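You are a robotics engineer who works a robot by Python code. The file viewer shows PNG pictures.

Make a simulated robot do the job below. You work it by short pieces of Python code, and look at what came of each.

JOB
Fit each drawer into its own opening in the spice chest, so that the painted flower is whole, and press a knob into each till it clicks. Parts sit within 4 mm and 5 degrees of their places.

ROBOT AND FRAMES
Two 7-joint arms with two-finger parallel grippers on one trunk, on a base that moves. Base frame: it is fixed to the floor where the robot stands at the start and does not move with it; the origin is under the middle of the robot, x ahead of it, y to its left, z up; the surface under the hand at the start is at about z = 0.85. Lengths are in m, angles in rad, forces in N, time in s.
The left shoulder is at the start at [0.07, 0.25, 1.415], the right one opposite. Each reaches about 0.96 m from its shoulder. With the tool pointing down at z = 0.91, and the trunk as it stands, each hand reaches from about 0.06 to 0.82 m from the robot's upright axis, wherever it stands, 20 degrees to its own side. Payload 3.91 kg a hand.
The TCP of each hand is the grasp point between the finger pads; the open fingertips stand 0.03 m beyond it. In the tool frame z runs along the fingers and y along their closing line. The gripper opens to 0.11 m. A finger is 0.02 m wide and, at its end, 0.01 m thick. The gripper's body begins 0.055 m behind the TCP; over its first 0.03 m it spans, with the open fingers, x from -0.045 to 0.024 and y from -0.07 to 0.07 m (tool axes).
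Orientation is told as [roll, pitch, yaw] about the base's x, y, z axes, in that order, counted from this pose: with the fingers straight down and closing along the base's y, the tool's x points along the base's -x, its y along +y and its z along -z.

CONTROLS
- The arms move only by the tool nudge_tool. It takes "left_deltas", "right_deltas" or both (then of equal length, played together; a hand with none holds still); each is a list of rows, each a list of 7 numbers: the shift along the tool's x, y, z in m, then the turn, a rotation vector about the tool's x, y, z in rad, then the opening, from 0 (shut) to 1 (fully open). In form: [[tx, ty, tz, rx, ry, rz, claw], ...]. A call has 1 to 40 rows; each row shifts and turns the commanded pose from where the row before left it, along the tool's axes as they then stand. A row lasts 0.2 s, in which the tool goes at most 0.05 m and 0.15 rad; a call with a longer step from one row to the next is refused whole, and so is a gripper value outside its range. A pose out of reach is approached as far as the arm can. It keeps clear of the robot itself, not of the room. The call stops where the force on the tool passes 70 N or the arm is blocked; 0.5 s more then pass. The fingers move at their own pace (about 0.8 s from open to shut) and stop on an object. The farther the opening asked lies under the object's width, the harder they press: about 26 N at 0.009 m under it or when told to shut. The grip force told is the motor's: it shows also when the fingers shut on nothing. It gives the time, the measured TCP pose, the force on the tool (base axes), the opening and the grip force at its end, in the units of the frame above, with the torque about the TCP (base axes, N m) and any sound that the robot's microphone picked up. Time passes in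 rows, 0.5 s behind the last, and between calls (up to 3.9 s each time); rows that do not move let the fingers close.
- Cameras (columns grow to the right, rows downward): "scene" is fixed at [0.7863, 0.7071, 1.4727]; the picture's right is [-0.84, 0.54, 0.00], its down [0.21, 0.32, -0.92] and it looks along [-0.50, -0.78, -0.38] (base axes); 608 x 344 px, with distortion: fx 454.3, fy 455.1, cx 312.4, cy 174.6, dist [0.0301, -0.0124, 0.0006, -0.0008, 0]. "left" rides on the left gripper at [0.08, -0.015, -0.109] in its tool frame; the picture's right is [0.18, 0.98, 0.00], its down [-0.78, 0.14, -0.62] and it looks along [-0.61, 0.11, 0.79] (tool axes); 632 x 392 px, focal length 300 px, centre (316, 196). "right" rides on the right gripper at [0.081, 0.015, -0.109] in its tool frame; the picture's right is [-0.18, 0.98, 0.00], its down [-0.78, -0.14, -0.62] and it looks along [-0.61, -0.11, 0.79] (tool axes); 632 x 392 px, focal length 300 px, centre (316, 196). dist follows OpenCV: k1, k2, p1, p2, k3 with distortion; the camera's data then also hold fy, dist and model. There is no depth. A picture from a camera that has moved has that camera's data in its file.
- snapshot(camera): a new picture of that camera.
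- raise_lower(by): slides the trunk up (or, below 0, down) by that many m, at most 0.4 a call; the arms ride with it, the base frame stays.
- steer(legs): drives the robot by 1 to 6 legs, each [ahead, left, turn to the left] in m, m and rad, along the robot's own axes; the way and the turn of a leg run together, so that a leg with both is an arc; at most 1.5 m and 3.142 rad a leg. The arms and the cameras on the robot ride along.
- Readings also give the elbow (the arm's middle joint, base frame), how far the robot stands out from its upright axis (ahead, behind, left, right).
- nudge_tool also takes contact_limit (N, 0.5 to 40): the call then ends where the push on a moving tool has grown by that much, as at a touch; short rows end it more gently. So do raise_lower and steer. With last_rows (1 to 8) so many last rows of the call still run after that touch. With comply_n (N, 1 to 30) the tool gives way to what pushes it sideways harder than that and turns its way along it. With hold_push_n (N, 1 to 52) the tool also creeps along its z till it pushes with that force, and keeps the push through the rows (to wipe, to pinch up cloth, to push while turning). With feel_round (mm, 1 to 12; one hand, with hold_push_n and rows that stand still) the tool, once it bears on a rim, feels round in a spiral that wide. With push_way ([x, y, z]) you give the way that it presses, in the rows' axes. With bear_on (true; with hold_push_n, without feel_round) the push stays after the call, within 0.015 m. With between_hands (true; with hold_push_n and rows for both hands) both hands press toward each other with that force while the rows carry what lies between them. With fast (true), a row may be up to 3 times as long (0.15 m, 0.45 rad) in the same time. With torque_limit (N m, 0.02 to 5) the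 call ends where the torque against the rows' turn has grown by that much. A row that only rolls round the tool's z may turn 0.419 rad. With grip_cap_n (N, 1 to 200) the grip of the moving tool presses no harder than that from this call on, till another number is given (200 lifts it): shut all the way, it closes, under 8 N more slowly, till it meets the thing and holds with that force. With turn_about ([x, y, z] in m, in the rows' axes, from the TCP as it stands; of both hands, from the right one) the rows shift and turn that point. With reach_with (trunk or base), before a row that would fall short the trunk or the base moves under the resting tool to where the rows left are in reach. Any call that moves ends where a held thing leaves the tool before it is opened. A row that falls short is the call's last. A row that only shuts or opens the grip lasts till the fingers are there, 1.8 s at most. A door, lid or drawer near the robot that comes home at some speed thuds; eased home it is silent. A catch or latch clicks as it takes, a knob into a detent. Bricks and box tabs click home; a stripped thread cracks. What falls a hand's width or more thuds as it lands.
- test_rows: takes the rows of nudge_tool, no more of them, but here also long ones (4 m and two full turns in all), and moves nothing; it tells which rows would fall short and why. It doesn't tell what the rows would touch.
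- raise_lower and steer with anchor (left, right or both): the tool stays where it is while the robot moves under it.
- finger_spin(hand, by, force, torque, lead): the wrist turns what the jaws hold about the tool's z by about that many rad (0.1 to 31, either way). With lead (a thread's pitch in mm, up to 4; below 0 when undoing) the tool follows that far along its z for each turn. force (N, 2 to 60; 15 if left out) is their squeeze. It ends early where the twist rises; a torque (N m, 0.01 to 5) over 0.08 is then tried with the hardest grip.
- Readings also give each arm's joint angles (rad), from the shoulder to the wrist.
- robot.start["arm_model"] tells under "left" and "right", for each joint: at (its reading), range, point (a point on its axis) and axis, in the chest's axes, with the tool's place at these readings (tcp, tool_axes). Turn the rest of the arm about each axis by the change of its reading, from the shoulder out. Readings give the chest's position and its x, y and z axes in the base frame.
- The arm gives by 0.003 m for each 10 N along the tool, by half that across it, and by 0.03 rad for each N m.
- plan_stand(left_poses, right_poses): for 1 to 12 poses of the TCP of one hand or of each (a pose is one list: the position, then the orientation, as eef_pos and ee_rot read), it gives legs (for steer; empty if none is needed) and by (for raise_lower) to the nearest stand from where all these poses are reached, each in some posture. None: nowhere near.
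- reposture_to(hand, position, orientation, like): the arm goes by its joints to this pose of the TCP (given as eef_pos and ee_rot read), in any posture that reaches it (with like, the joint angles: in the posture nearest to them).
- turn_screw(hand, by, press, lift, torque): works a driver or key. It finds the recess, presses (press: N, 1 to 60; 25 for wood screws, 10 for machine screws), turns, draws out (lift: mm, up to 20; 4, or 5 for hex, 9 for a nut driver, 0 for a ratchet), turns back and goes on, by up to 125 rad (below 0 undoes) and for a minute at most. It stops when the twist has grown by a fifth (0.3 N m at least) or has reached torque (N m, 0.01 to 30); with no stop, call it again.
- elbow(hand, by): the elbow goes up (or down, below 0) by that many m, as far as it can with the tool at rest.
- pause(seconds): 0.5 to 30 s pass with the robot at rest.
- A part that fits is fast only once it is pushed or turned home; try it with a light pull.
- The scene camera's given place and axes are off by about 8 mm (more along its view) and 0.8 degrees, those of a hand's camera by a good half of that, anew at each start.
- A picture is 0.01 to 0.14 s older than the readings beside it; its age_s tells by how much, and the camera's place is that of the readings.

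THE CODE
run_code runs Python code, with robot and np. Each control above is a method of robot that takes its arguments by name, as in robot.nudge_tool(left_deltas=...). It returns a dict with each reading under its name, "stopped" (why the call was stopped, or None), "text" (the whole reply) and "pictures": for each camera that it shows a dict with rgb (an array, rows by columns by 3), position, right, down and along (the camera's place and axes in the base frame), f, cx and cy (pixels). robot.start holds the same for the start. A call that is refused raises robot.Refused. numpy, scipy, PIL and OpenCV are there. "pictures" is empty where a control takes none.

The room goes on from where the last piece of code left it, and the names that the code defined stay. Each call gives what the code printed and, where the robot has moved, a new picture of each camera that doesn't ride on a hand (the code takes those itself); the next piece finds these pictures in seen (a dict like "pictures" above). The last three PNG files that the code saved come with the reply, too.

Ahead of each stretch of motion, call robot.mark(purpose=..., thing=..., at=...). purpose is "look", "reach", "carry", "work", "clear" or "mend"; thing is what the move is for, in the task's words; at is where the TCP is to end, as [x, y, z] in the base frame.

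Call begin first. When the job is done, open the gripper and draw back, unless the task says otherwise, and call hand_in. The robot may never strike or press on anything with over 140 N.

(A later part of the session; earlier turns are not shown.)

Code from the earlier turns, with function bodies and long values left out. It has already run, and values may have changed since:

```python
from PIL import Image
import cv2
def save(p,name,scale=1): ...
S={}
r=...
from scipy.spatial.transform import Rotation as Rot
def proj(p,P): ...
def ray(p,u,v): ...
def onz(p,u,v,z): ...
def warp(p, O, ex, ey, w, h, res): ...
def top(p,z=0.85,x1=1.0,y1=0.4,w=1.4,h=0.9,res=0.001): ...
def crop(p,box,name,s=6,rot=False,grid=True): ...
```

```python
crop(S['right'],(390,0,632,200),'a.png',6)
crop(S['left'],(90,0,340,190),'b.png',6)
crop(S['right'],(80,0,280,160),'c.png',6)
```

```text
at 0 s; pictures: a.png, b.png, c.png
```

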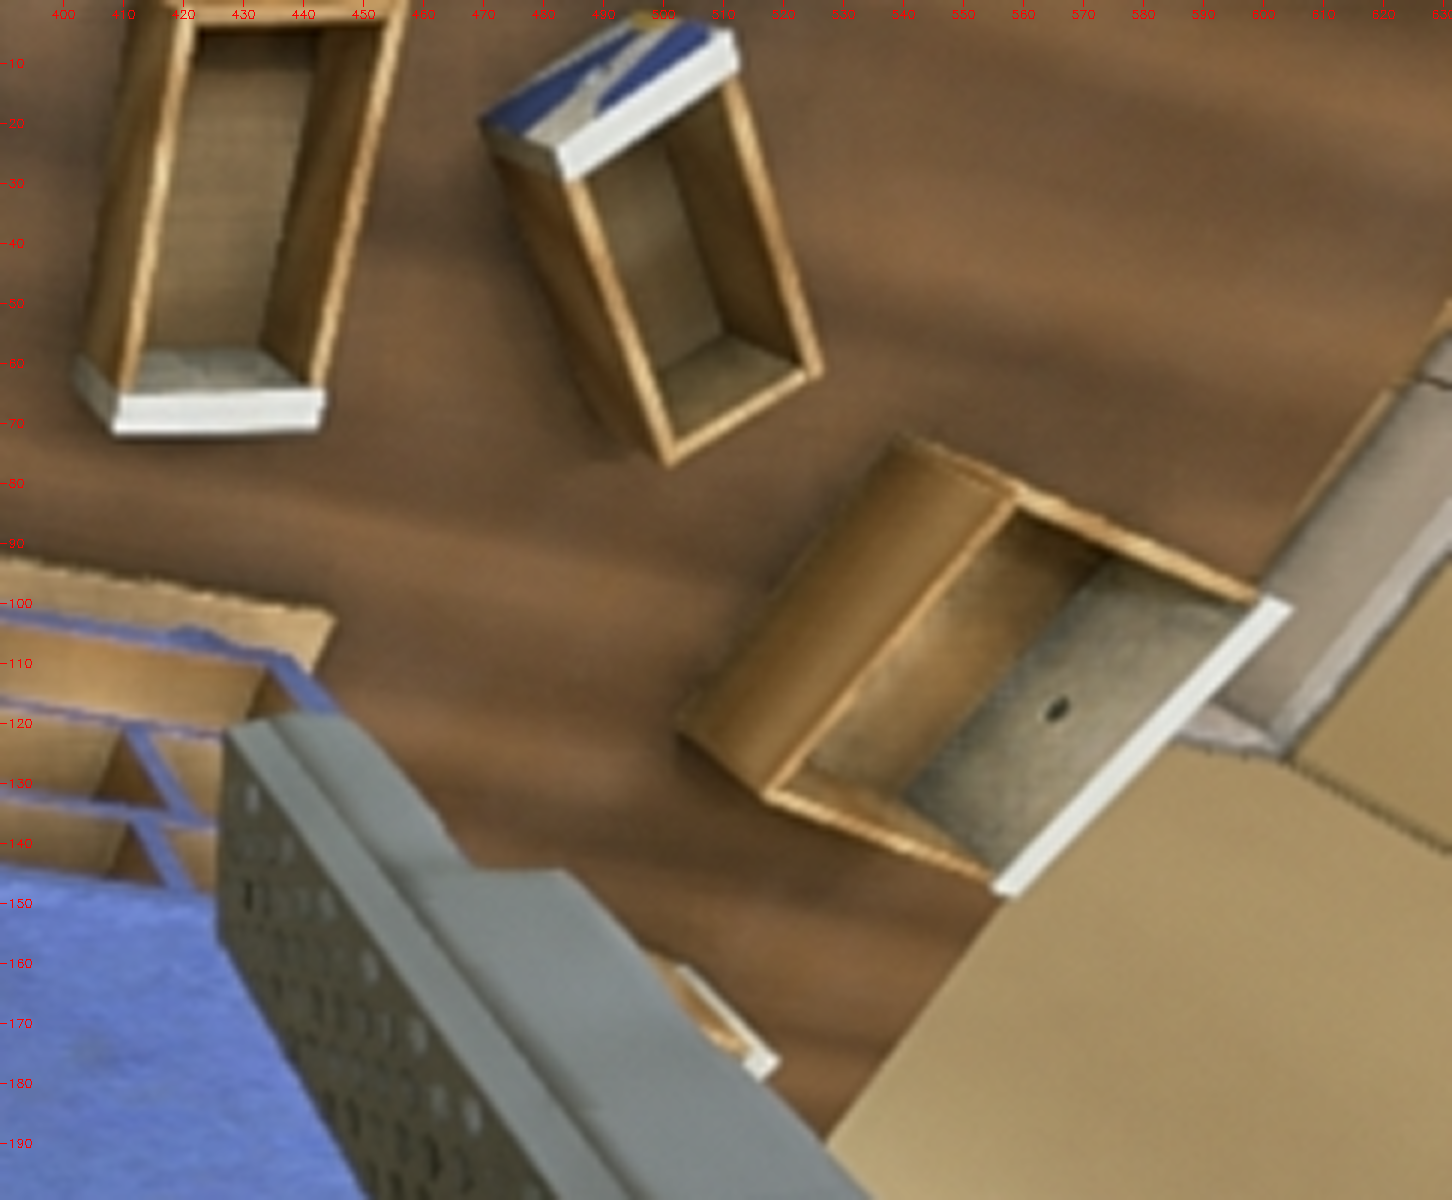

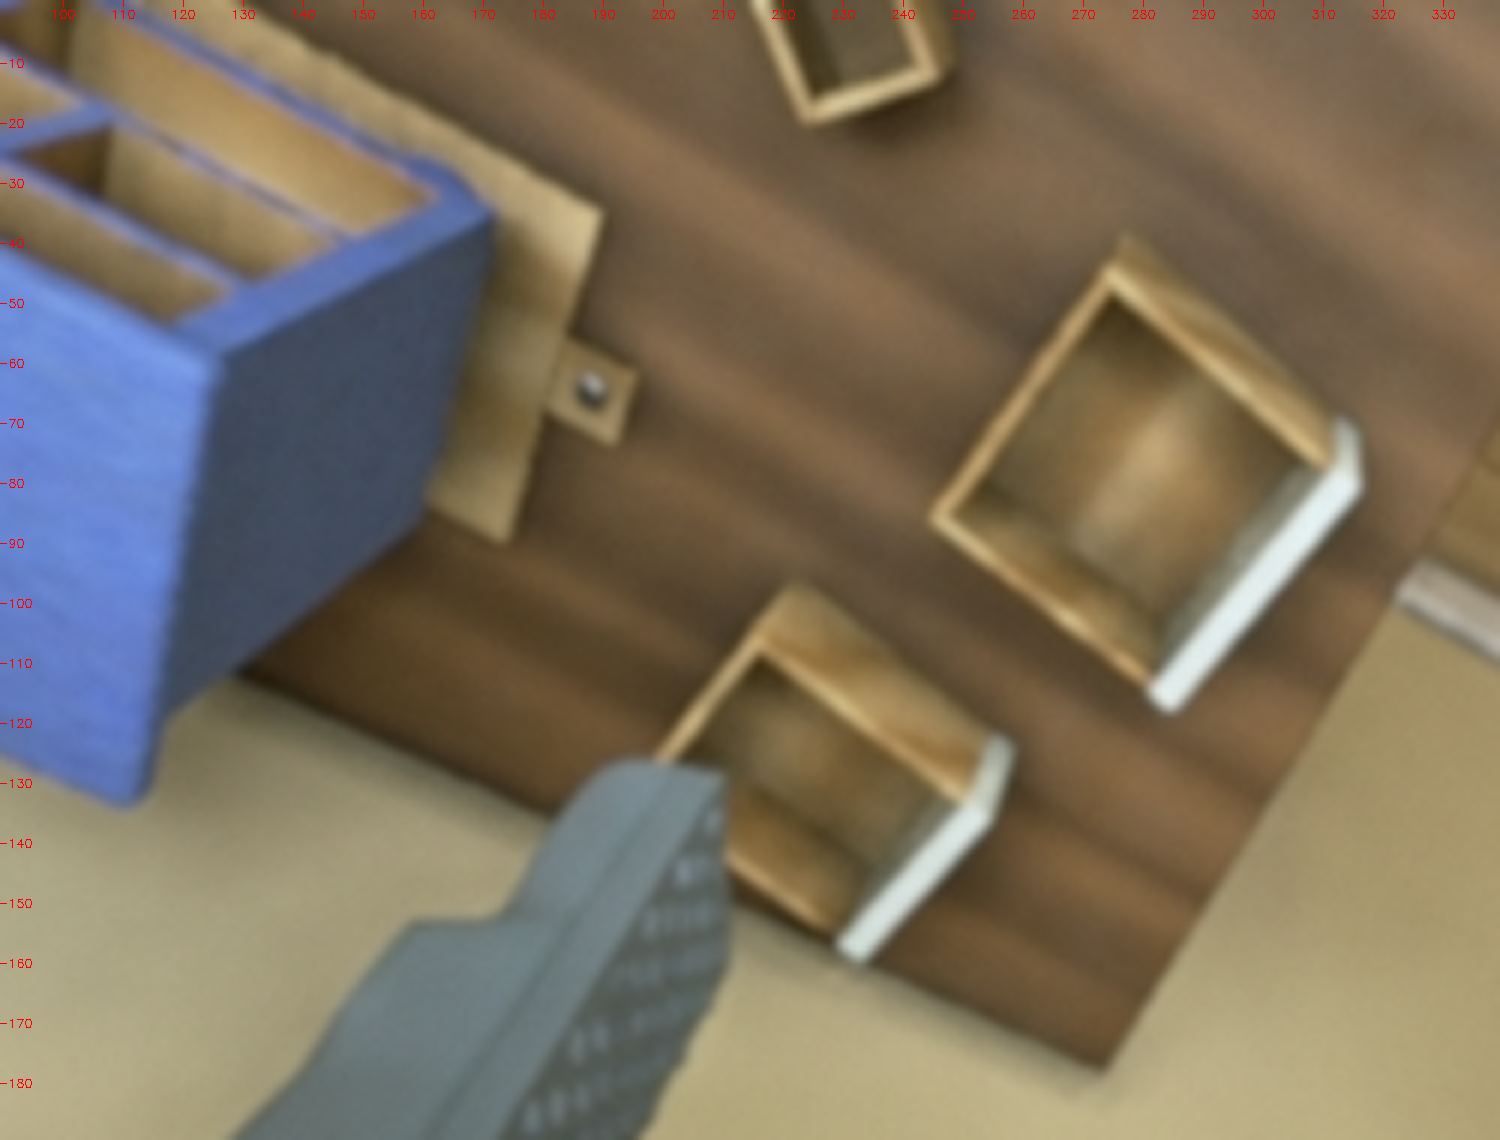

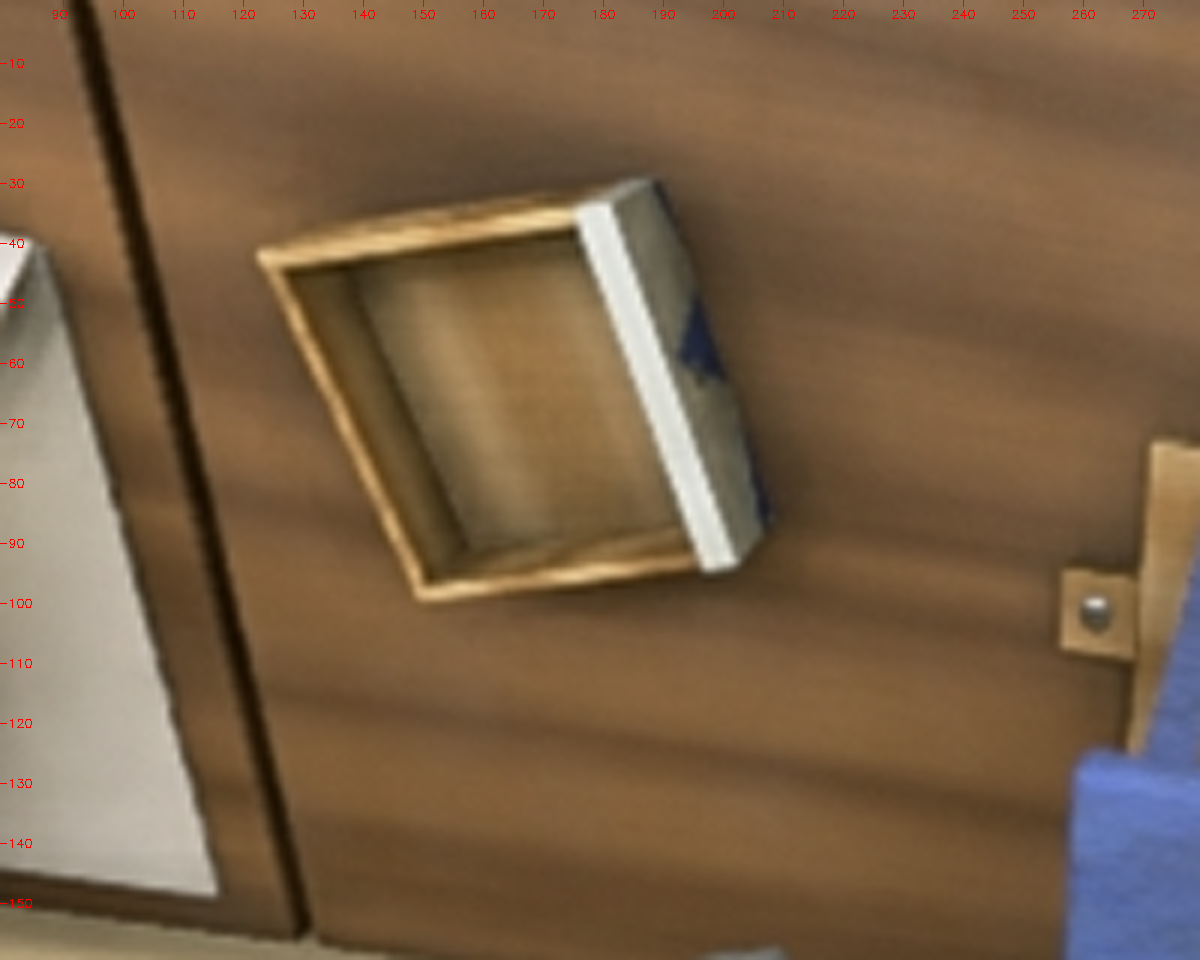

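```python
from scipy.optimize import least_squares
np.set_printoptions(precision=4,suppress=True,linewidth=160)
def Rz(a): c,s=np.cos(a),np.sin(a); return np.array([[c,-s,0],[s,c,0],[0,0,1]])
def corr(p,c):
    # c: 6 = shift in camera axes, rotvec in camera axes
    R=np.stack([p['right'],p['down'],p['along']],1)
    U,_,Vt=np.linalg.svd(R); R=U@Vt
    q=dict(p); q['position']=p['position']+R@c[:3]
    R2=R@Rot.from_rotvec(c[3:6]).as_matrix()
    q['right'],q['down'],q['along']=R2.T
    return q
def cp(x0,y0,j,i,s=6): return (x0+j/s-0.5,y0+i/s-0.5)
obs=[] # cam, obj, key, uv
def add(cam,x0,y0,obj,**k):
    for key,(j,i) in k.items(): obs.append((cam,obj,key,cp(x0,y0,j,i)))
add('right',240,0,'ch',fbr=(253,501),fbl=(1190,657),tfr=(117,762),tbr=(91,1226),tbl=(1308,1381),pfr=(191,441),pfl=(1238,619),sr=(136,611))
add('left',90,0,'ch',fbl=(495,208),tfl=(212,368),tbl=(130,808),pfl=(603,210),pbl=(508,541),sl=(592,388))
add('scene',80,130,'ch',tfl=(572,290),tbl=(267,307),tfr=(607,60),tbr=(362,72),pfl=(618,770),pbl=(330,798),pfr=(643,447),sl=(484,796),fbl=(598,706))
# drawers: ftl,ftr = front plate top front corners (left/right as seen from the front), btl,btr back top outer, fbl,fbr front bottom, bbl,bbr
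add('scene',80,130,'A',ftl=(58,958),ftr=(286,963),fbl=(78,1091),fbr=(300,1093),btl=(176,812),btr=(378,816),bbr=(392,925))
add('scene',80,130,'B',ftl=(471,1001),ftr=(752,995),fbl=(482,1135),fbr=(759,1133),btl=(541,846),btr=(795,843))
add('scene',80,130,'C',ftl=(1186,974),ftr=(1353,944),fbl=(1186,1083),fbr=(1350,1055),btl=(1135,832),btr=(1290,811))
add('scene',80,130,'D',ftr=(1061,745),ftl=(1127,650),fbr=(1066,822),btr=(1282,783),btl=(1333,685))
add('scene',80,130,'E',ftl=(990,664),ftr=(915,638),fbl=(990,765),btl=(836,773),btr=(764,740),bbl=(840,862),bbr=(772,828))
add('scene',80,130,'F',ftl=(731,567),ftr=(752,621),fbr=(759,714),btl=(932,536),btr=(961,584))
add('scene',80,130,'G',ftl=(775,517),ftr=(917,500),btl=(764,438),btr=(893,425))
add('scene',80,130,'H',ftr=(727,290),fbr=(733,351),btr=(680,237))
add('scene',80,130,'I',ftl=(1146,298),ftr=(1062,264),btl=(1022,353),btr=(936,315),bbl=(1026,425),bbr=(941,389))
add('scene',80,130,'J',ftl=(1050,209),ftr=(1002,179),btl=(907,251),btr=(863,219),bbl=(912,327),bbr=(868,292))
add('left',90,0,'A',ftl=(858,964),ftr=(994,822),fbr=(1014,746),btr=(759,640),bbr=(793,581))
add('left',90,0,'B',ftl=(1172,714),ftr=(1364,489),fbr=(1358,428),btl=(930,519),btr=(1110,264),bbr=(1126,232))
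add('left',90,0,'E',btl=(942,78),btr=(806,127))
add('right',390,0,'B',ftl=(1012,899),ftr=(1293,607),btl=(759,796),btr=(1015,485),bbl=(676,728),bbr=(902,433))
add('right',390,0,'E',ftl=(731,31),ftr=(556,150),fbr=(481,121),btl=(825,374),btr=(668,468))
add('right',390,0,'F',ftl=(113,435),ftr=(320,431),btl=(170,-2),btr=(410,-4))
add('right',390,0,'A',ftl=(778,1061))
add('right',240,0,'G',ftl=(810,296),btl=(439,262))
add('right',80,0,'H',ftl=(738,568),ftr=(611,201),fbr=(654,179),fbl=(775,523),btl=(418,602),btr=(257,253))
init={'A':(.74,-.13,-122,.08),'B':(.63,-.04,-120,.09),'C':(.39,.03,-108,.05),'D':(.38,-.16,135,.07),'E':(.44,-.18,30,.04),'F':(.48,-.27,173,.05),'G':(.42,-.35,-105,.07),'H':(.41,-.63,-92,.08),'I':(.2,-.52,10,.07),'J':(.18,-.66,0,.07)}
P0={'zt':.85,'cx':.52,'cy':-.39,'ca':-.34,'W':.26,'zb':.03,'H':.22,'to':.005,'D':.1,'tw':.27,'pw':.3,'pf':.01,'pd':.11,'L':.088,'o':.0015,'e':.002,'sw':.32,'sx':.05}
for k,v in init.items(): P0.update({k+'x':v[0],k+'y':v[1],k+'a':np.radians(v[2]),k+'w':v[3],k+'h':.055})
for c in S:
    for i in range(6): P0[c+str(i)]=0
keys=list(P0)
def pt(P,obj,key):
    if obj=='ch':
        s=1 if key[-1]=='l' else -1
        l={'fb':(0,s*P['W']/2,P['zb']),'tf':(-P['to'],s*P['tw']/2,P['H']),'tb':(P['D'],s*P['tw']/2,P['H']),'pf':(-P['pf'],s*P['pw']/2,.006),'pb':(P['pd'],s*P['pw']/2,.006),'s':(P['sx'],s*P['sw']/2,.011)}[key[:-1]]
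        return Rz(P['ca'])@l+[P['cx'],P['cy'],P['zt']]
    s=1 if key[2]=='l' else -1; f=key[0]=='f'
    l=(0 if f else P['L'],s*(P[obj+'w']/2+(P['o'] if f else 0)),(P[obj+'h']+(P['e'] if f else 0)) if key[1]=='t' else 0)
    return Rz(P[obj+'a'])@l+[P[obj+'x'],P[obj+'y'],P['zt']]
def res(v):
    P=dict(zip(keys,v)); C={c:corr(S[c],np.array([P[c+str(i)] for i in range(6)])) for c in S}
    r=[(proj(C[c],pt(P,o,k))-uv)/0.5 for c,o,k,uv in obs]
    pr=[P[c+str(i)]/((.006 if i<3 else .008)*(1 if c=='scene' else .55)) for c in S for i in range(6)]
    return np.r_[np.ravel(r),pr,(P['zt']-.85)/.01]
sol=least_squares(res,[P0[k] for k in keys],loss='soft_l1',x_scale=.01)
P=dict(zip(keys,sol.x))
print({k:round(v,4) for k,v in P.items() if k[0] not in 'ABCDEFGHIJ' or len(k)==1})
RT=Rz(P['ca'])
for k in init: print(k,(RT.T@[P[k+'x'],P[k+'y'],0])[:2],round(np.degrees(P[k+'a']-P['ca']),1),round(P[k+'w'],4),round(P[k+'h'],4))
print('chest',RT.T@[P['cx'],P['cy'],0],np.degrees(P['ca']))
r=res(sol.x)[:2*len(obs)].reshape(-1,2)*.5
print(np.sqrt((r**2).mean()),[(o[:3],x.round(1)) for o,x in zip(obs,r) if np.abs(x).max()>1])
C0={c:corr(S[c],np.array([P[c+str(i)] for i in range(6)])) for c in S}
O=np.array([P['cx'],P['cy'],P['zt']])
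def onface(p,uv,x=0):
    d=RT.T@ray(p,*uv); o=RT.T@(p['position']-O); return (o+d*(x-o[0])/d[0])[1:]
for j,i in [(290,519),(578,565),(279,598),(588,645),(600,568),(820,608),(845,613),(1168,666),(277,610),(527,650),(552,654),(718,680),(740,684),(1024,728),(1050,732),(258,690),(256,702),(610,756),(636,760),(1030,820),(1058,824)]:
    print((j,i),onface(C0['right'],cp(240,0,j,i)))
for j,i in [(440,200),(355,238),(340,242),(255,277),(240,287),(115,125)]: print('L',onface(C0['left'],cp(90,0,j,i)))
```

```text
{'zt': np.float64(0.8579), 'cx': np.float64(0.5067), 'cy': np.float64(-0.3814), 'ca': np.float64(-0.3463), 'W': np.float64(0.2585), 'zb': np.float64(0.0271), 'H': np.float64(0.2097), 'to': np.float64(0.0092), 'D': np.float64(0.0989), 'tw': np.float64(0.2779), 'pw': np.float64(0.2976), 'pf': np.float64(0.0064), 'pd': np.float64(0.101), 'L': np.float64(0.089), 'o': np.float64(0.0004), 'e': np.float64(0.0029), 'sw': np.float64(0.3213), 'sx': np.float64(0.0409), 'scene0': np.float64(-0.002), 'scene1': np.float64(0.0054), 'scene2': np.float64(-0.0051), 'scene3': np.float64(0.0008), 'scene4': np.float64(0.0013), 'scene5': np.float64(-0.0156), 'left0': np.float64(-0.0031), 'left1': np.float64(-0.0025), 'left2': np.float64(-0.0038), 'left3': np.float64(0.004), 'left4': np.float64(0.0045), 'left5': np.float64(-0.0022), 'right0': np.float64(0.0025), 'right1': np.float64(0.0003), 'right2': np.float64(0.0013), 'right3': np.float64(0.0034), 'right4': np.float64(-0.0019), 'right5': np.float64(0.0043)}
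A [0.7291 0.1244] -102.4 0.0711 0.0498
B [0.5883 0.173 ] -100.2 0.0892 0.049
C [0.3742 0.1858] -86.4 0.0574 0.0422
D [ 0.4112 -0.0097] 153.7 0.0742 0.0323
E [ 0.4652 -0.0408] 46.1 0.0374 0.0409
F [ 0.5493 -0.1067] 191.1 0.0509 0.0406
G [ 0.5026 -0.191 ] -85.3 0.0621 0.0326
H [ 0.5997 -0.4501] -73.7 0.0853 0.0318
I [ 0.3599 -0.4167] 37.0 0.066 0.041
J [ 0.3909 -0.5369] 24.0 0.0557 0.0464
chest [ 0.6061 -0.1868  0.    ] -19.841514480986355
2.5630097428115888 [(('scene', 'ch', 'sl'), array([ 0.5, -1.1])), (('scene', 'A', 'ftr'), array([-1.1, -0.3])), (('scene', 'A', 'fbl'), array([ 1.1, -0.1])), (('scene', 'B', 'fbr'), array([ 0.4, -1.1])), (('scene', 'E', 'fbl'), array([ 0.6, -1.2])), (('scene', 'E', 'bbr'), array([-0.3,  1.1])), (('left', 'A', 'ftl'), array([ 2. , -0.3])), (('left', 'B', 'fbr'), array([0.4, 1.3])), (('right', 'F', 'btl'), array([0.6, 1.1])), (('right', 'A', 'ftl'), array([-26.2,  28.1]))]
(290, 519) [-0.1194  0.0368]
(578, 565) [-0.0435  0.0356]
(279, 598) [-0.1179  0.093 ]
(588, 645) [-0.0441  0.0914]
(600, 568) [-0.0375  0.0351]
(820, 608) [0.0219 0.038 ]
(845, 613) [0.0287 0.0387]
(1168, 666) [0.1193 0.0385]
(277, 610) [-0.1177  0.1006]
(527, 650) [-0.0592  0.1007]
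(552, 654) [-0.0533  0.1007]
(718, 680) [-0.0133  0.1004]
(740, 684) [-0.008   0.1007]
(1024, 728) [0.0625 0.0998]
(1050, 732) [0.0691 0.0997]
(258, 690) [-0.1181  0.147 ]
(256, 702) [-0.118   0.1532]
(610, 756) [-0.043   0.1528]
(636, 760) [-0.0374  0.1528]
(1030, 820) [0.0501 0.1524]
(1058, 824) [0.0565 0.1522]
L [0.1195 0.0433]
L [0.1192 0.0946]
L [0.1186 0.1012]
L [0.1178 0.1421]
L [0.1185 0.1505]
L [0.0695 0.1037]
at 0 s; pictures: none, as the robot has not moved
```

```python
AM=robot.start['arm_model']
R0=np.diag([-1.,1,-1])
def R_from_rpy(r): return Rot.from_euler('xyz',r).as_matrix()@R0
def rpy_from_R(R): return Rot.from_matrix(R@R0.T).as_euler('xyz')
CA=P['ca']; RT=Rz(CA); ZT=P['zt']
def T2B(v): return RT@np.asarray(v,float)+[0,0,ZT]
def B2T(v): return RT.T@(np.asarray(v,float)-[0,0,ZT])
def Rup(psi,th):
    # camera-up; heading psi (deg, table frame), tilt th (deg from vertical)
    t=np.radians(th); x=np.array([np.cos(t),0,np.sin(t)]); z=np.array([np.sin(t),0,-np.cos(t)])
    return RT@Rz(np.radians(psi))@np.stack([x,np.cross(z,x),z],1)
def fk(h,q,cpos,cR):
    m=AM[h]; R=np.eye(3); t=np.zeros(3); pts=[];axs=[]
    for i in range(7):
        a=np.array(m['axis'][i]); a=a/np.linalg.norm(a); p=np.array(m['point'][i])
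        pts.append(R@p+t); axs.append(R@a)
        Ri=Rot.from_rotvec(a*(q[i]-m['at'][i])).as_matrix()
        t=t+R@(p-Ri@p); R=R@Ri
    tcp=R@m['tcp']+t; Rt=R@np.array(m['tool_axes']).T
    return cR@tcp+cpos, cR@Rt, np.array(pts)@cR.T+cpos, np.array(axs)@cR.T
def ik(h,p,R,q0,cpos,cR,it=60,k=0.02):
    q=np.array(q0,float); rg=np.array(AM[h]['range']); mid=rg.mean(1); hw=(rg[:,1]-rg[:,0])/2
    for _ in range(it):
        tp,tR,pts,axs=fk(h,q,cpos,cR)
        e=np.r_[p-tp,0.3*Rot.from_matrix(R@tR.T).as_rotvec()]
        J=np.r_[np.cross(axs,tp-pts).T,0.3*axs.T]
        Ji=J.T@np.linalg.inv(J@J.T+1e-4*np.eye(6))
        u=(q-mid)/hw
        dq=Ji@e+(np.eye(7)-Ji@J)@(-k*8*u**5)
        q=np.clip(q+dq*min(1,0.3/max(1e-9,np.abs(dq).max())),rg[:,0],rg[:,1])
    return q,np.linalg.norm(e),pts
st=robot.start
print(fk('left',st['left_joint angles'],np.array(st['chest position']),np.array(st['chest axes']).T)[:3])
DR={k:dict(X=B2T([P[k+'x'],P[k+'y'],0])[0],Y=B2T([P[k+'x'],P[k+'y'],0])[1],psi=np.degrees(P[k+'a']-CA),w=P[k+'w'],h=P[k+'h']) for k in init}
tasks=[('left','A',50),('left','B',50),('left','C',50),('left','G',40),('left','F',0),('left','D',20),('right','H',20),('right','E',45),('right','I',50),('right','J',50)]
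for (bx,by,bh,dz) in [(0,0,0,-.1),(0.06,-0.06,-30,-.1),(0.0,0,-42,-.1)]:
    print('stand',bx,by,bh)
    cR=Rz(np.radians(bh)); cpos=np.array([bx,by,1.4146+dz])
    ps=[(h,k,T2B([DR[k]['X'],DR[k]['Y'],.04]),Rup(DR[k]['psi'],th)) for h,k,th in tasks]
    ps+=[(h,'ins',T2B([X,Y,z]),Rup(0,50)) for h in ['left','right'] for X,Y,z in [(.5,-.27,.07),(.58,-.1,.07)]]
    ps+=[(h,'knob%d'%a,T2B([.33,-.2,.05]),Rup(a,-35)) for h,a in [('right',0),('right',-45),('left',45)]]
    for h,k,p,R in ps:
        q0=np.array(st[h+'_joint angles']); q0[6]=0 if k not in 'FD' else -2
        q,e,pts=ik(h,p,R,q0,cpos,cR)
        print(h,k,round(e,3),q.round(2),B2T(pts[3]).round(2))
```

```text
(array([ 0.4968, -0.0257,  1.3328]), array([[-1.    , -0.0001,  0.0031],
       [-0.    ,  1.    , -0.0009],
       [-0.0031, -0.0009, -1.    ]]), array([[ 0.0703,  0.1744,  1.4149],
       [ 0.0703,  0.25  ,  1.4149],
       [ 0.1839,  0.2829,  1.4352],
       [ 0.4541,  0.3406,  1.485 ],
       [ 0.4809,  0.2244,  1.4996],
       [ 0.4962, -0.0256,  1.5228],
       [ 0.4963, -0.0257,  1.4678]]))
stand 0 0 0
left A 0.058 [ 1.13 -0.13 -1.32  0.4  -1.15  1.32 -1.8 ] [0.35 0.26 0.31]
left B 0.0 [ 1.04  0.21 -1.37  0.94 -1.13  1.26 -1.63] [0.28 0.44 0.26]
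left C 0.0 [ 0.79  0.74 -1.4   1.86 -1.46  0.82 -1.1 ] [0.1  0.58 0.24]
left G 0.0 [ 0.97 -0.26 -1.61  1.14 -1.81  0.82 -0.53] [0.31 0.25 0.24]
left F 0.034 [ 1.16 -0.4  -1.72  0.86 -1.87  1.36 -1.93] [0.35 0.21 0.31]
left D 0.0 [ 1.24 -0.19 -1.86  1.36 -1.6   1.54 -2.35] [0.35 0.3  0.33]
right H 0.0 [ 0.39  1.44 -0.94  1.74 -2.15  1.22  2.09] [ 0.31 -0.57  0.4 ]
right E 0.0 [-0.32  0.38 -0.21  2.25 -2.8   1.05 -0.06] [ 0.1  -0.38  0.1 ]
right I 0.0 [ 0.17  1.78 -1.74  2.07 -1.65 -0.8  -0.38] [ 0.27 -0.59  0.52]
right J 0.0 [-0.03  1.8  -1.61  1.84 -1.62 -0.94 -0.05] [ 0.28 -0.58  0.53]
left ins 0.221 [ 1.02 -0.4  -1.98  1.1  -2.82  1.41  1.73] [0.32 0.2  0.26]
left ins 0.0 [ 1.26 -0.35 -2.02  1.29 -2.71  1.19  1.78] [0.36 0.23 0.34]
right ins 0.184 [ 0.24  1.46 -1.2   2.39 -2.86  1.2   1.91] [ 0.3  -0.58  0.4 ]
right ins 0.068 [ 1.21  0.94 -1.99  2.14 -2.86  1.41  2.01] [ 0.47 -0.43  0.36]
right knob0 0.0 [ 0.53  1.25 -1.22  2.2  -1.62  1.43  1.2 ] [ 0.35 -0.53  0.34]
right knob-45 0.0 [ 0.14  1.45 -0.96  2.25 -1.53  0.88  1.64] [ 0.3  -0.58  0.4 ]
left knob45 0.0 [ 0.92 -0.3  -1.67  1.34 -1.65  1.24  2.02] [0.3  0.23 0.23]
stand 0.06 -0.06 -30
left A 0.0 [ 0.89  0.83 -1.24  1.25 -1.    1.1  -1.6 ] [0.46 0.44 0.28]
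left B 0.0 [ 0.7   1.17 -1.27  1.72 -0.98  0.85 -1.57] [0.36 0.53 0.33]
left C 0.0 [ 0.33  1.5  -1.41  2.25 -0.99  0.18 -1.64] [0.27 0.59 0.41]
left G 0.0 [ 0.81  0.43 -1.46  1.87 -2.36  0.86  0.11] [0.48 0.3  0.2 ]
left F 0.0 [ 1.26  0.34 -1.81  1.74 -1.93  1.3  -1.28] [0.56 0.25 0.34]
left D 0.0 [ 1.19  0.49 -1.86  2.03 -1.75  1.41 -1.84] [0.54 0.31 0.32]
right H 0.0 [ 1.13  0.81 -1.59  1.66 -2.23  1.43  2.09] [ 0.31 -0.61  0.33]
right E 0.011 [ 0.25  0.39 -1.09  2.08 -2.86  1.07  0.24] [ 0.18 -0.44  0.1 ]
right I 0.0 [-0.71  1.31 -0.16  2.18 -2.01  0.17 -0.37] [-0.02 -0.66  0.36]
right J 0.0 [ 0.28  1.58 -1.24  1.99 -1.84 -0.15 -0.2 ] [ 0.04 -0.69  0.45]
left ins 0.0 [ 1.32 -0.27 -2.1   1.6  -2.54  1.69  2.29] [0.53 0.02 0.36]
left ins 0.0 [ 1.39  0.19 -2.16  1.93 -2.73  1.6   2.27] [0.58 0.19 0.38]
right ins 0.139 [ 0.36  0.81 -1.11  2.29 -2.86  1.24  1.16] [ 0.16 -0.58  0.19]
right ins 0.011 [ 1.38  0.2  -2.15  1.94 -2.86  1.37  2.04] [ 0.47 -0.42  0.37]
right knob0 0.0 [ 1.11  0.59 -1.8   2.05 -1.55  1.48  1.3 ] [ 0.36 -0.55  0.3 ]
right knob-45 0.0 [ 0.71  0.83 -1.39  2.16 -1.7   1.32  1.81] [ 0.23 -0.6   0.25]
left knob45 0.0 [ 0.69  0.27 -1.44  1.95 -2.04  1.24  2.48] [0.45 0.24 0.16]
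stand 0.0 0 -42
left A 0.0 [ 0.86  0.94 -1.2   1.11 -0.89  1.1  -1.67] [0.45 0.42 0.3 ]
left B 0.0 [ 0.66  1.28 -1.25  1.64 -0.79  0.79 -1.67] [0.38 0.53 0.36]
left C 0.039 [ 0.61  1.56 -1.72  2.21 -2.86 -0.11  0.48] [0.32 0.58 0.44]
left G 0.0 [ 0.86  0.58 -1.4   1.79 -2.27  0.77  0.12] [0.48 0.3  0.24]
left F 0.0 [ 1.25  0.51 -1.74  1.65 -1.88  1.28 -1.36] [0.54 0.25 0.34]
left D 0.0 [ 1.18  0.67 -1.77  1.95 -1.7   1.4  -1.91] [0.52 0.31 0.33]
right H 0.0 [ 1.28  0.37 -1.73  1.13 -2.07  1.29  1.81] [ 0.26 -0.51  0.35]
right E 0.0 [ 0.63  0.29 -1.31  1.81 -2.58  0.91  0.18] [ 0.15 -0.43  0.15]
right I 0.0 [ 0.34  1.1  -0.91  1.92 -1.68  0.49 -0.66] [-0.09 -0.61  0.28]
right J 0.0 [ 0.37  1.12 -0.84  1.7  -1.5   0.47 -0.73] [-0.09 -0.61  0.29]
left ins 0.0 [ 1.38 -0.07 -2.09  1.54 -2.49  1.6   2.28] [0.5  0.02 0.37]
left ins 0.0 [ 1.38  0.4  -2.09  1.86 -2.73  1.54  2.21] [0.55 0.2  0.38]
right ins 0.055 [ 0.69  0.6  -1.27  1.94 -2.86  1.04  1.03] [ 0.09 -0.53  0.2 ]
right ins 0.0 [ 1.29  0.1  -1.97  1.62 -2.86  1.09  1.7 ] [ 0.31 -0.42  0.34]
right knob0 0.0 [ 1.27  0.33 -1.88  1.7  -1.39  1.54  0.98] [ 0.26 -0.5   0.34]
right knob-45 0.0 [ 1.02  0.57 -1.57  1.81 -1.47  1.37  1.57] [ 0.17 -0.55  0.28]
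left knob45 0.0 [ 0.82  0.43 -1.42  1.88 -1.9   1.1   2.48] [0.47 0.24 0.21]
at 0 s; pictures: none, as the robot has not moved
```

```python
def rv(a,t):
    K=np.array([[0,-a[2],a[1]],[a[2],0,-a[0]],[-a[1],a[0],0]]); return np.eye(3)+np.sin(t)*K+(1-np.cos(t))*K@K
def unit(v): v=np.asarray(v,float); return v/np.linalg.norm(v)
def wrap(a): return (a+np.pi)%(2*np.pi)-np.pi
def ang(a,u,v):
    u=u-a*(a@u); v=v-a*(a@v); return np.arctan2(a@np.cross(u,v),u@v)
def dav(a1,a2,a3,R):
    v=R@a3; d=a1@a2
    al=(d*(a2@a3)-a1@v)/(d*d-1); be=(d*(a1@v)-a2@a3)/(d*d-1); cr=np.cross(a1,a2)
    g2=(1-al*al-be*be-2*al*be*d)/(cr@cr)
    out=[]
    for s in (1,-1):
        z=al*a1+be*a2+s*np.sqrt(max(g2,0))*cr
        t2=ang(a2,a3,z); t1=ang(a1,z,v)
        Rr=(rv(a1,t1)@rv(a2,t2)).T@R; u=unit(np.cross(a3,a2))
        out.append((t1,t2,ang(a3,u,Rr@u)))
    return out
def ikall(h,p,R,cpos,cR,sw=np.arange(-30,131,5)):
    m=AM[h]; ax=[unit(a) for a in m['axis']]; pt_=np.array(m['point']); at=np.array(m['at']); rg=np.array(m['range'])
    Rt0=np.array(m['tool_axes']).T; Sh=pt_[1]; W0=pt_[5]; E0=pt_[3]
    Rd=cR.T@R@Rt0.T; W=cR.T@(p-cpos)-Rd@(np.array(m['tcp'])-W0)
    L=np.linalg.norm(W-Sh)
    g=np.linspace(0.15,2.6,50); ds=[np.linalg.norm(E0+rv(ax[3],x-at[3])@(W0-E0)-Sh) for x in g]
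    if L>ds[0]: return []
    q4=np.interp(-L,-np.array(ds),g); R4=rv(ax[3],q4-at[3]); W1=E0+R4@(W0-E0)
    u=unit(W1-Sh); e=unit((E0-Sh)-u*(u@(E0-Sh))); F0=np.stack([u,e,np.cross(u,e)],1)
    n=unit(W-Sh); sg=1 if h=='left' else -1
    out_=np.array([0,sg,0.]); out_=unit(out_-n*(n@out_)); dn=sg*np.cross(out_,n)
    res_=[]
    for s in sw:  # 0 = elbow down/back, 90 = out
        ee=np.cos(np.radians(s))*dn+np.sin(np.radians(s))*out_
        Rs=np.stack([n,ee,np.cross(n,ee)],1)@F0.T
        for a in dav(*ax[:3],Rs):
            for b in dav(*ax[4:],(Rs@R4).T@Rd):
                q=at+np.r_[a,q4-at[3],b]; mid=rg.mean(1); q=mid+wrap(q-mid)
                mg=np.minimum(q-rg[:,0],rg[:,1]-q).min()
                if mg>0: res_.append((s,q,mg,cR@(Sh+Rs@(E0-Sh))+cpos))
    return res_
def rngs(l):
    if not l: return '-'
    l=sorted(set(l)); o=[[l[0],l[0]]]
    for x in l[1:]:
        if x-o[-1][1]<=5: o[-1][1]=x
        else: o.append([x,x])
    return ','.join('%d..%d'%tuple(x) for x in o)
def survey(bx,by,bh,dz,ps):
    print('stand',bx,by,bh,dz)
    cR=Rz(np.radians(bh)); cpos=np.array([bx,by,1.4146+dz])
    for h,k,p,R in ps:
        r=[x for x in ikall(h,p,R,cpos,cR) if x[2]>0.08]
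        m=[x for x in r if x[0]==60]
        print(' ',h[0],k.ljust(7),'j6+',rngs([x[0] for x in r if x[1][5]>0]).ljust(18),'j6-',rngs([x[0] for x in r if x[1][5]<0]).ljust(18),[x[1][3:].round(1).tolist() for x in m],B2T(m[0][3]).round(2) if m else '')
ps=[(h,k,T2B([DR[k]['X'],DR[k]['Y'],.04]),Rup(DR[k]['psi'],th)) for h,k,th in tasks]
ps+=[(h,'ins%.1f'%Y,T2B([X,Y,z]),Rup(0,45)) for h in ['left','right'] for X,Y,z in [(.5,-.27,.07),(.5,-.1,.07)]]
ps+=[(h,'knob%d'%a,T2B([.33,-.2,.05]),Rup(a,-45)) for h,a in [('right',0),('right',-90),('left',90)]]
for s_ in [(0,0,0,0),(0,0,-42,-.1),(-.03,-.1,-20,-.1),(-.03,-.1,-20,-.25)]: survey(*s_,ps)
```

```text
stand 0 0 0 0
  l A       j6+ -                  j6- -                  [] 
  l B       j6+ -15..130           j6- -25..120           [[0.5, 1.7, -1.4, 1.3], [0.5, -1.4, 1.4, -1.9]] [0.28 0.35 0.31]
  l C       j6+ -15..130           j6- -15..120           [[1.6, 1.5, -1.1, 1.8], [1.6, -1.7, 1.1, -1.3]] [0.04 0.49 0.23]
  l G       j6+ -                  j6- -                  [] 
  l F       j6+ -                  j6- -                  [] 
  l D       j6+ 60..130            j6- 60..130            [[1.1, 0.5, -1.9, 0.4], [1.1, -2.6, 1.9, -2.8]] [0.21 0.22 0.23]
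  r H       j6+ 30..110            j6- -30..110           [[1.5, 0.7, -1.3, -1.2], [1.5, -2.4, 1.3, 1.9]] [ 0.28 -0.54  0.37]
  r E       j6+ -20..15,110..125   j6- -20..20,45..125    [[2.0, 0.0, -0.7, -2.5]] [ 0.24 -0.47  0.27]
  r I       j6+ -30..5,85..90      j6- -30..5,85..90      [] 
  r J       j6+ -30..5             j6- -30..5,90..90      [] 
  l ins-0.3 j6+ -                  j6- -                  [] 
  l ins-0.1 j6+ 50..65             j6- 50..130            [[1.3, -0.4, -1.2, -2.1], [1.3, 2.7, 1.2, 1.0]] [0.13 0.19 0.19]
  r ins-0.3 j6+ -                  j6- -30..-25,0..105    [[2.1, -0.2, -0.9, -1.6]] [ 0.19 -0.56  0.36]
  r ins-0.1 j6+ -5..35             j6- -10..125           [[2.1, -0.3, -1.3, -1.7]] [ 0.25 -0.45  0.25]
  r knob0   j6+ 50..120            j6- 50..120            [[1.9, 1.4, -1.7, -2.2], [1.9, -1.8, 1.7, 1.0]] [ 0.27 -0.49  0.3 ]
  r knob-90 j6+ -30..100           j6- -30..85,95..100    [[2.1, 1.6, -0.5, -1.3], [2.1, -1.6, 0.5, 1.8]] [ 0.16 -0.58  0.4 ]
  l knob90  j6+ 35..115            j6- 35..130            [[1.4, 0.7, -1.1, -0.8], [1.4, -2.4, 1.1, 2.3]] [0.09 0.21 0.17]
stand 0 0 -42 -0.1
  l A       j6+ -15..125           j6- -15..100           [[1.1, 2.0, -1.2, 1.6], [1.1, -1.2, 1.2, -1.6]] [0.43 0.41 0.25]
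  l B       j6+ -5..110            j6- -5..100            [[1.6, 1.9, -1.1, 1.7], [1.6, -1.2, 1.1, -1.5]] [0.32 0.52 0.26]
  l C       j6+ -30..90            j6- -30..85            [[2.2, 1.7, -0.5, 1.9], [2.2, -1.4, 0.5, -1.2]] [0.17 0.59 0.34]
  l G       j6+ 0..130             j6- -10..50,90..130    [[1.8, -2.3, 1.0, -0.1]] [0.41 0.29 0.15]
  l F       j6+ 35..130            j6- 35..130            [[1.6, 0.8, -1.7, 1.5], [1.6, -2.3, 1.7, -1.6]] [0.45 0.25 0.19]
  l D       j6+ 65..130            j6- 65..130            [] 
  r H       j6+ -20..-5,50..130    j6- -20..130           [[1.1, 0.5, -1.6, -1.6], [1.1, -2.6, 1.6, 1.6]] [ 0.22 -0.47  0.23]
  r E       j6+ 20..120            j6- 5..45,80..130      [[1.8, -2.6, 1.0, -0.0]] [ 0.11 -0.39  0.11]
  r I       j6+ -30..105,115..115  j6- -30..115           [[1.9, 1.4, -0.7, 2.4], [1.9, -1.8, 0.7, -0.7]] [-0.12 -0.57  0.22]
  r J       j6+ -30..110           j6- -30..100,110..110  [[1.7, 1.5, -0.6, 2.4], [1.7, -1.6, 0.6, -0.7]] [-0.1  -0.58  0.24]
  l ins-0.3 j6+ 20..45,100..130    j6- 20..130            [[1.5, -0.2, -1.8, -1.7]] [0.37 0.09 0.14]
  l ins-0.1 j6+ 0..45,110..130     j6- 0..130             [[2.0, -0.2, -1.8, -1.8]] [0.36 0.26 0.12]
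  r ins-0.3 j6+ -                  j6- -10..-5,30..130    [[1.9, 0.2, -1.1, -2.4]] [ 0.07 -0.49  0.15]
  r ins-0.1 j6+ 130..130           j6- 20..130            [[1.8, -0.1, -1.3, -2.3]] [ 0.13 -0.37  0.11]
  r knob0   j6+ 90..130            j6- 90..130            [] 
  r knob-90 j6+ 15..130            j6- 15..130            [[2.0, 1.4, -1.3, -1.1], [2.0, -1.7, 1.3, 2.1]] [ 0.01 -0.52  0.16]
  l knob90  j6+ 15..45,75..95      j6- -5..130            [[2.1, 0.5, -1.1, 0.0]] [0.32 0.3  0.1 ]
stand -0.03 -0.1 -20 -0.1
  l A       j6+ -25..130           j6- -30..110           [[0.5, 1.9, -1.5, 1.3], [0.5, -1.2, 1.5, -1.9]] [0.41 0.27 0.28]
  l B       j6+ 10..125            j6- 10..110            [[1.3, 1.9, -1.4, 1.5], [1.3, -1.3, 1.4, -1.6]] [0.26 0.42 0.23]
  l C       j6+ 0..105             j6- 0..105             [[2.0, 1.8, -1.0, 1.8], [2.0, -1.4, 1.0, -1.4]] [0.05 0.5  0.26]
  l G       j6+ 0..130             j6- 0..90              [[1.7, 1.0, -1.1, 2.7], [1.7, -2.2, 1.1, -0.5]] [0.3  0.25 0.15]
  l F       j6+ 35..130            j6- 35..130            [[1.5, 0.8, -1.7, 1.3], [1.5, -2.4, 1.7, -1.9]] [0.36 0.21 0.18]
  l D       j6+ 75..130            j6- 75..130            [] 
  r H       j6+ -30..-5,45..130    j6- -30..130           [[1.6, 0.6, -1.7, -1.2], [1.6, -2.5, 1.7, 1.9]] [ 0.28 -0.6   0.22]
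  r E       j6+ -                  j6- 0..20,50..130      [[1.9, 0.2, -1.1, -2.7]] [ 0.22 -0.47  0.11]
  r I       j6+ -30..65,85..95     j6- -30..50,65..95     [[2.2, -2.5, 0.4, 0.1]] [-0.03 -0.71  0.3 ]
  r J       j6+ -30..65,80..80,90..110 j6- -30..50,65..80,90..110 [[2.1, -2.3, 0.2, 0.0]] [-0.04 -0.72  0.34]
  l ins-0.3 j6+ 30..55,115..130    j6- 30..130            [[1.6, -0.3, -1.6, -1.9]] [0.27 0.08 0.12]
  l ins-0.1 j6+ 5..40,125..130     j6- 5..130             [[2.0, -0.2, -1.6, -2.0]] [0.24 0.24 0.11]
  r ins-0.3 j6+ -                  j6- 10..130            [[2.2, -0.0, -1.4, -2.1]] [ 0.18 -0.58  0.15]
  r ins-0.1 j6+ 5..40,125..130     j6- 5..130             [[2.0, -0.2, -1.6, -2.0]] [ 0.24 -0.44  0.11]
  r knob0   j6+ 70..130            j6- 70..130            [] 
  r knob-90 j6+ -5..100,120..120   j6- -5..125            [[2.2, 1.1, -1.0, -0.7], [2.2, -2.0, 1.0, 2.4]] [ 0.11 -0.63  0.17]
  l knob90  j6+ 0..70,105..125     j6- 0..130             [[2.1, 0.7, -1.1, -0.4], [2.1, -2.4, 1.1, 2.8]] [0.2  0.27 0.1 ]
stand -0.03 -0.1 -20 -0.25
  l A       j6+ 15..130            j6- 15..110            [[0.9, 1.9, -1.6, 1.6], [0.9, -1.2, 1.6, -1.5]] [0.4  0.33 0.16]
  l B       j6+ 25..120            j6- 25..110            [[1.5, 1.9, -1.5, 1.8], [1.5, -1.2, 1.5, -1.3]] [0.27 0.45 0.12]
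  l C       j6+ 15..130            j6- 15..110            [[2.2, 1.8, -1.2, 2.1], [2.2, -1.3, 1.2, -1.1]] [0.04 0.51 0.14]
  l G       j6+ 0..130             j6- 0..60              [[1.9, 1.1, -1.2, 2.9], [1.9, -2.0, 1.2, -0.2]] [0.37 0.26 0.07]
  l F       j6+ 60..130            j6- 60..130            [[1.7, 1.1, -1.9, 1.4], [1.7, -2.1, 1.9, -1.7]] [0.42 0.22 0.11]
  l D       j6+ 80..130            j6- 80..130            [] 
  r H       j6+ 70..125            j6- 70..125            [] 
  r E       j6+ 50..130            j6- 0..5,40..130       [[2.2, 0.4, -1.4, -2.6], [2.2, -2.7, 1.4, 0.6]] [ 0.32 -0.47  0.02]
  r I       j6+ -                  j6- -                  [] 
  r J       j6+ -25..90,100..130   j6- -25..45,85..130    [[2.3, -1.9, 0.6, -0.1]] [-0.09 -0.71  0.21]
  l ins-0.3 j6+ 30..35,85..130     j6- 30..50,65..130     [] 
  l ins-0.1 j6+ 5..20,85..130      j6- 5..40,65..130      [] 
  r ins-0.3 j6+ 75..130            j6- 10..130            [[2.4, 0.3, -1.7, -2.1]] [ 0.27 -0.59  0.05]
  r ins-0.1 j6+ 5..20,85..130      j6- 5..40,65..130      [] 
  r knob0   j6+ 70..130            j6- 70..130            [] 
  r knob-90 j6+ -                  j6- -                  [] 
  l knob90  j6+ 5..40,85..130      j6- 5..130             [[2.3, 0.9, -1.3, -0.0]] [0.31 0.26 0.01]
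at 0 s; pictures: none, as the robot has not moved
```

```python
im=S['scene']['rgb'].astype(np.uint8).copy(); s=2
im=cv2.resize(im,None,fx=s,fy=s,interpolation=cv2.INTER_CUBIC)
for z,r,col in [(0.0,.29,(255,0,0)),(0.3,.29,(0,255,0)),(0.3,.2,(0,255,255))]:
    a=np.linspace(0,2*np.pi,100); uv=proj(C0['scene'],np.stack([r*np.cos(a),r*np.sin(a),0*a+z],1))
    cv2.polylines(im,[((uv+.5)*s).astype(np.int32)],False,col,1)
Image.fromarray(im).save('a.png')
crop(S['scene'],(260,260,520,344),'b.png',5)
print('table corner',B2T(onz(C0['scene'],*cp(0,0,688,625,2),ZT)), B2T(onz(C0['left'],*cp(90,0,1103,1073),ZT)),B2T(onz(C0['scene'],*cp(80,130,1218,222),ZT)))
print('board',[B2T(onz(C0['scene'],*cp(80,130,j,i),ZT+.012)) for j,i in [(1150,655),(1342,645),(1093,418),(1250,408)]])
print('knobs',[B2T(onz(C0['scene'],*cp(80,130,j,i),ZT+.03)) for j,i in [(1185,601),(1170,547),(1155,497),(1141,450),(1128,406),(1298,590),(1279,537),(1261,487),(1244,441),(1229,398)]])
print(robot.plan_stand(left_poses=[list(p)+list(rpy_from_R(R)) for h,k,p,R in ps if h=='left'][:8],right_poses=[list(p)+list(rpy_from_R(R)) for h,k,p,R in ps if h=='right'][:6])['text'])
```

```text
table corner [0.2719 0.22   0.    ] [0.8011 0.2153 0.    ] [ 0.2699 -0.6009  0.    ]
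board [array([ 0.3808, -0.076 ,  0.012 ]), array([ 0.2984, -0.0686,  0.012 ]), array([ 0.3784, -0.3139,  0.012 ]), array([ 0.2983, -0.3109,  0.012 ])]
knobs [array([ 0.3637, -0.0877,  0.03  ]), array([ 0.3634, -0.1373,  0.03  ]), array([ 0.3635, -0.1868,  0.03  ]), array([ 0.3636, -0.2367,  0.03  ]), array([ 0.3636, -0.2868,  0.03  ]), array([ 0.3142, -0.088 ,  0.03  ]), array([ 0.3139, -0.1374,  0.03  ]), array([ 0.3135, -0.1877,  0.03  ]), array([ 0.3134, -0.2373,  0.03  ]), array([ 0.3129, -0.2869,  0.03  ])]
legs: [[0.15, -0.225, 0.0], [0.0, 0.0, -0.262]]
by: -0.1
at 0 s; pictures: scene, a.png, b.png
```

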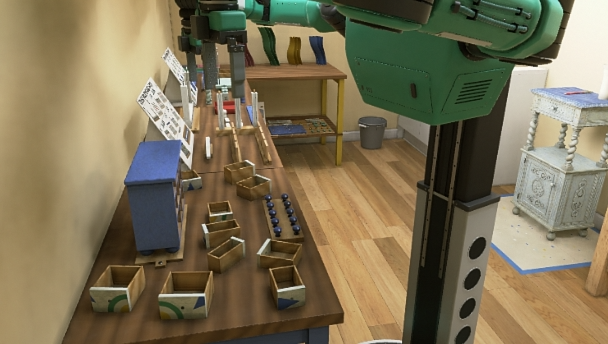

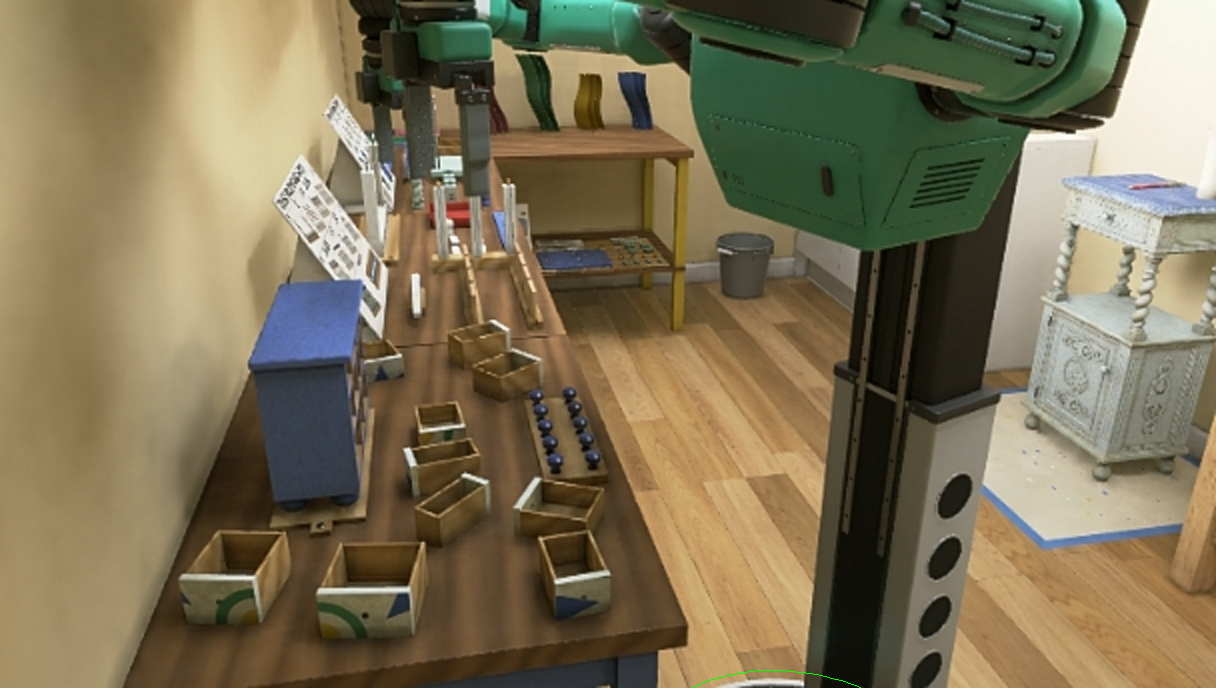

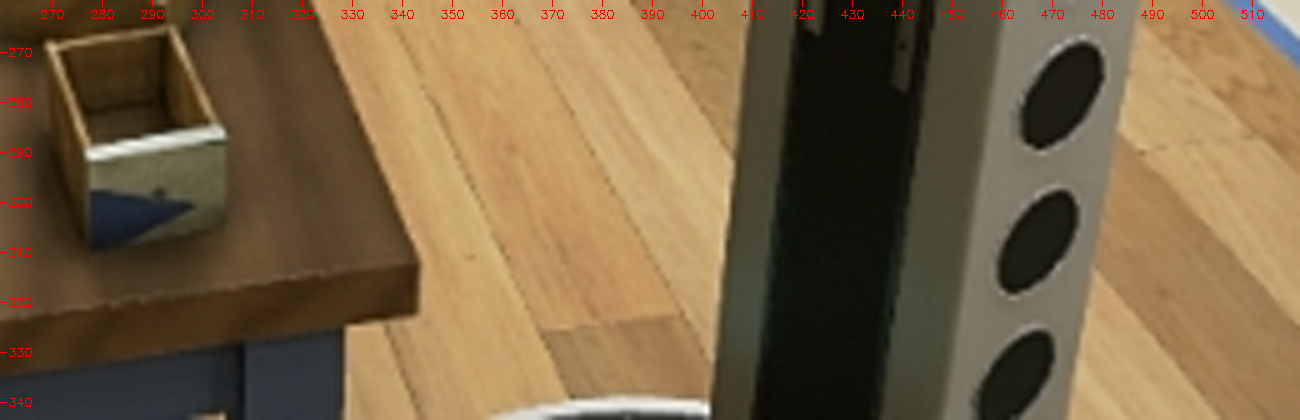

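```python
PICS=[]
def snap(c,tag=''):
    p=robot.snapshot(camera=c)['pictures'][c]; p['cam']=c; p['tag']=tag; p['state']=dict(ST); p['placed']=dict(WHERE)
    PICS.append(p); return p
WHERE={k:'table' for k in init}
ST={k:v for k,v in robot.start.items() if k not in('pictures','arm_model')}
for c in S: S[c].update(cam=c,tag='start',state=dict(ST),placed=dict(WHERE)); PICS.append(S[c])
def upd(r):
    global ST
    ST=dict(ST); ST.update({k:v for k,v in r.items() if k!='pictures'}); return r
robot.mark(purpose='reach',thing='drawers',at=[0.15,-0.66,1.257])
r=upd(robot.steer(legs=[[0,-0.083,-0.49]]))
print(r['text'])
for c in ['left','right']: save(snap(c,'stand'),c+'.png',2)
```

```text
time: 2.2
left_eef_pos: [0.4086, -0.3406, 1.3314]
left_ee_rot: [0.005, 0.001, -0.486]
left_force: [-0.1, -0.5, -0.9]
left_ft_torque: [-0.01, -0.01, 0.01]
left_finger_gap: 0.11
left_gripper_force: 0.0
left_joint angles: [1.749, 0.276, -1.489, 1.77, -1.379, 1.663, -1.63]
left_elbow: [0.5404, 0.0069, 1.4861]
right_eef_pos: [0.1322, -0.6603, 1.2565]
right_ee_rot: [0.004, 0.001, -0.486]
right_force: [0.9, -0.4, 0.3]
right_ft_torque: [0.01, 0.0, 0.0]
right_finger_gap: 0.1103
right_gripper_force: 0.1
right_joint angles: [0.628, 1.532, -0.503, 2.21, -1.52, 1.689, -2.478]
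right_elbow: [-0.2353, -0.7031, 1.4074]
trunk travel left (down, up): [-0.85, 0.09]
robot x, y, heading: [-0.0235, -0.0786, -0.484]
stands out: [0.545, 0.29, 0.396, 0.728]
chest position: [-0.0176, -0.086, 1.415]
chest axes: [[0.8848, -0.466, -0.0029], [0.466, 0.8848, 0.0028], [0.0013, -0.0038, 1.0]]
at 2 s; pictures: scene, left.png, right.png
```

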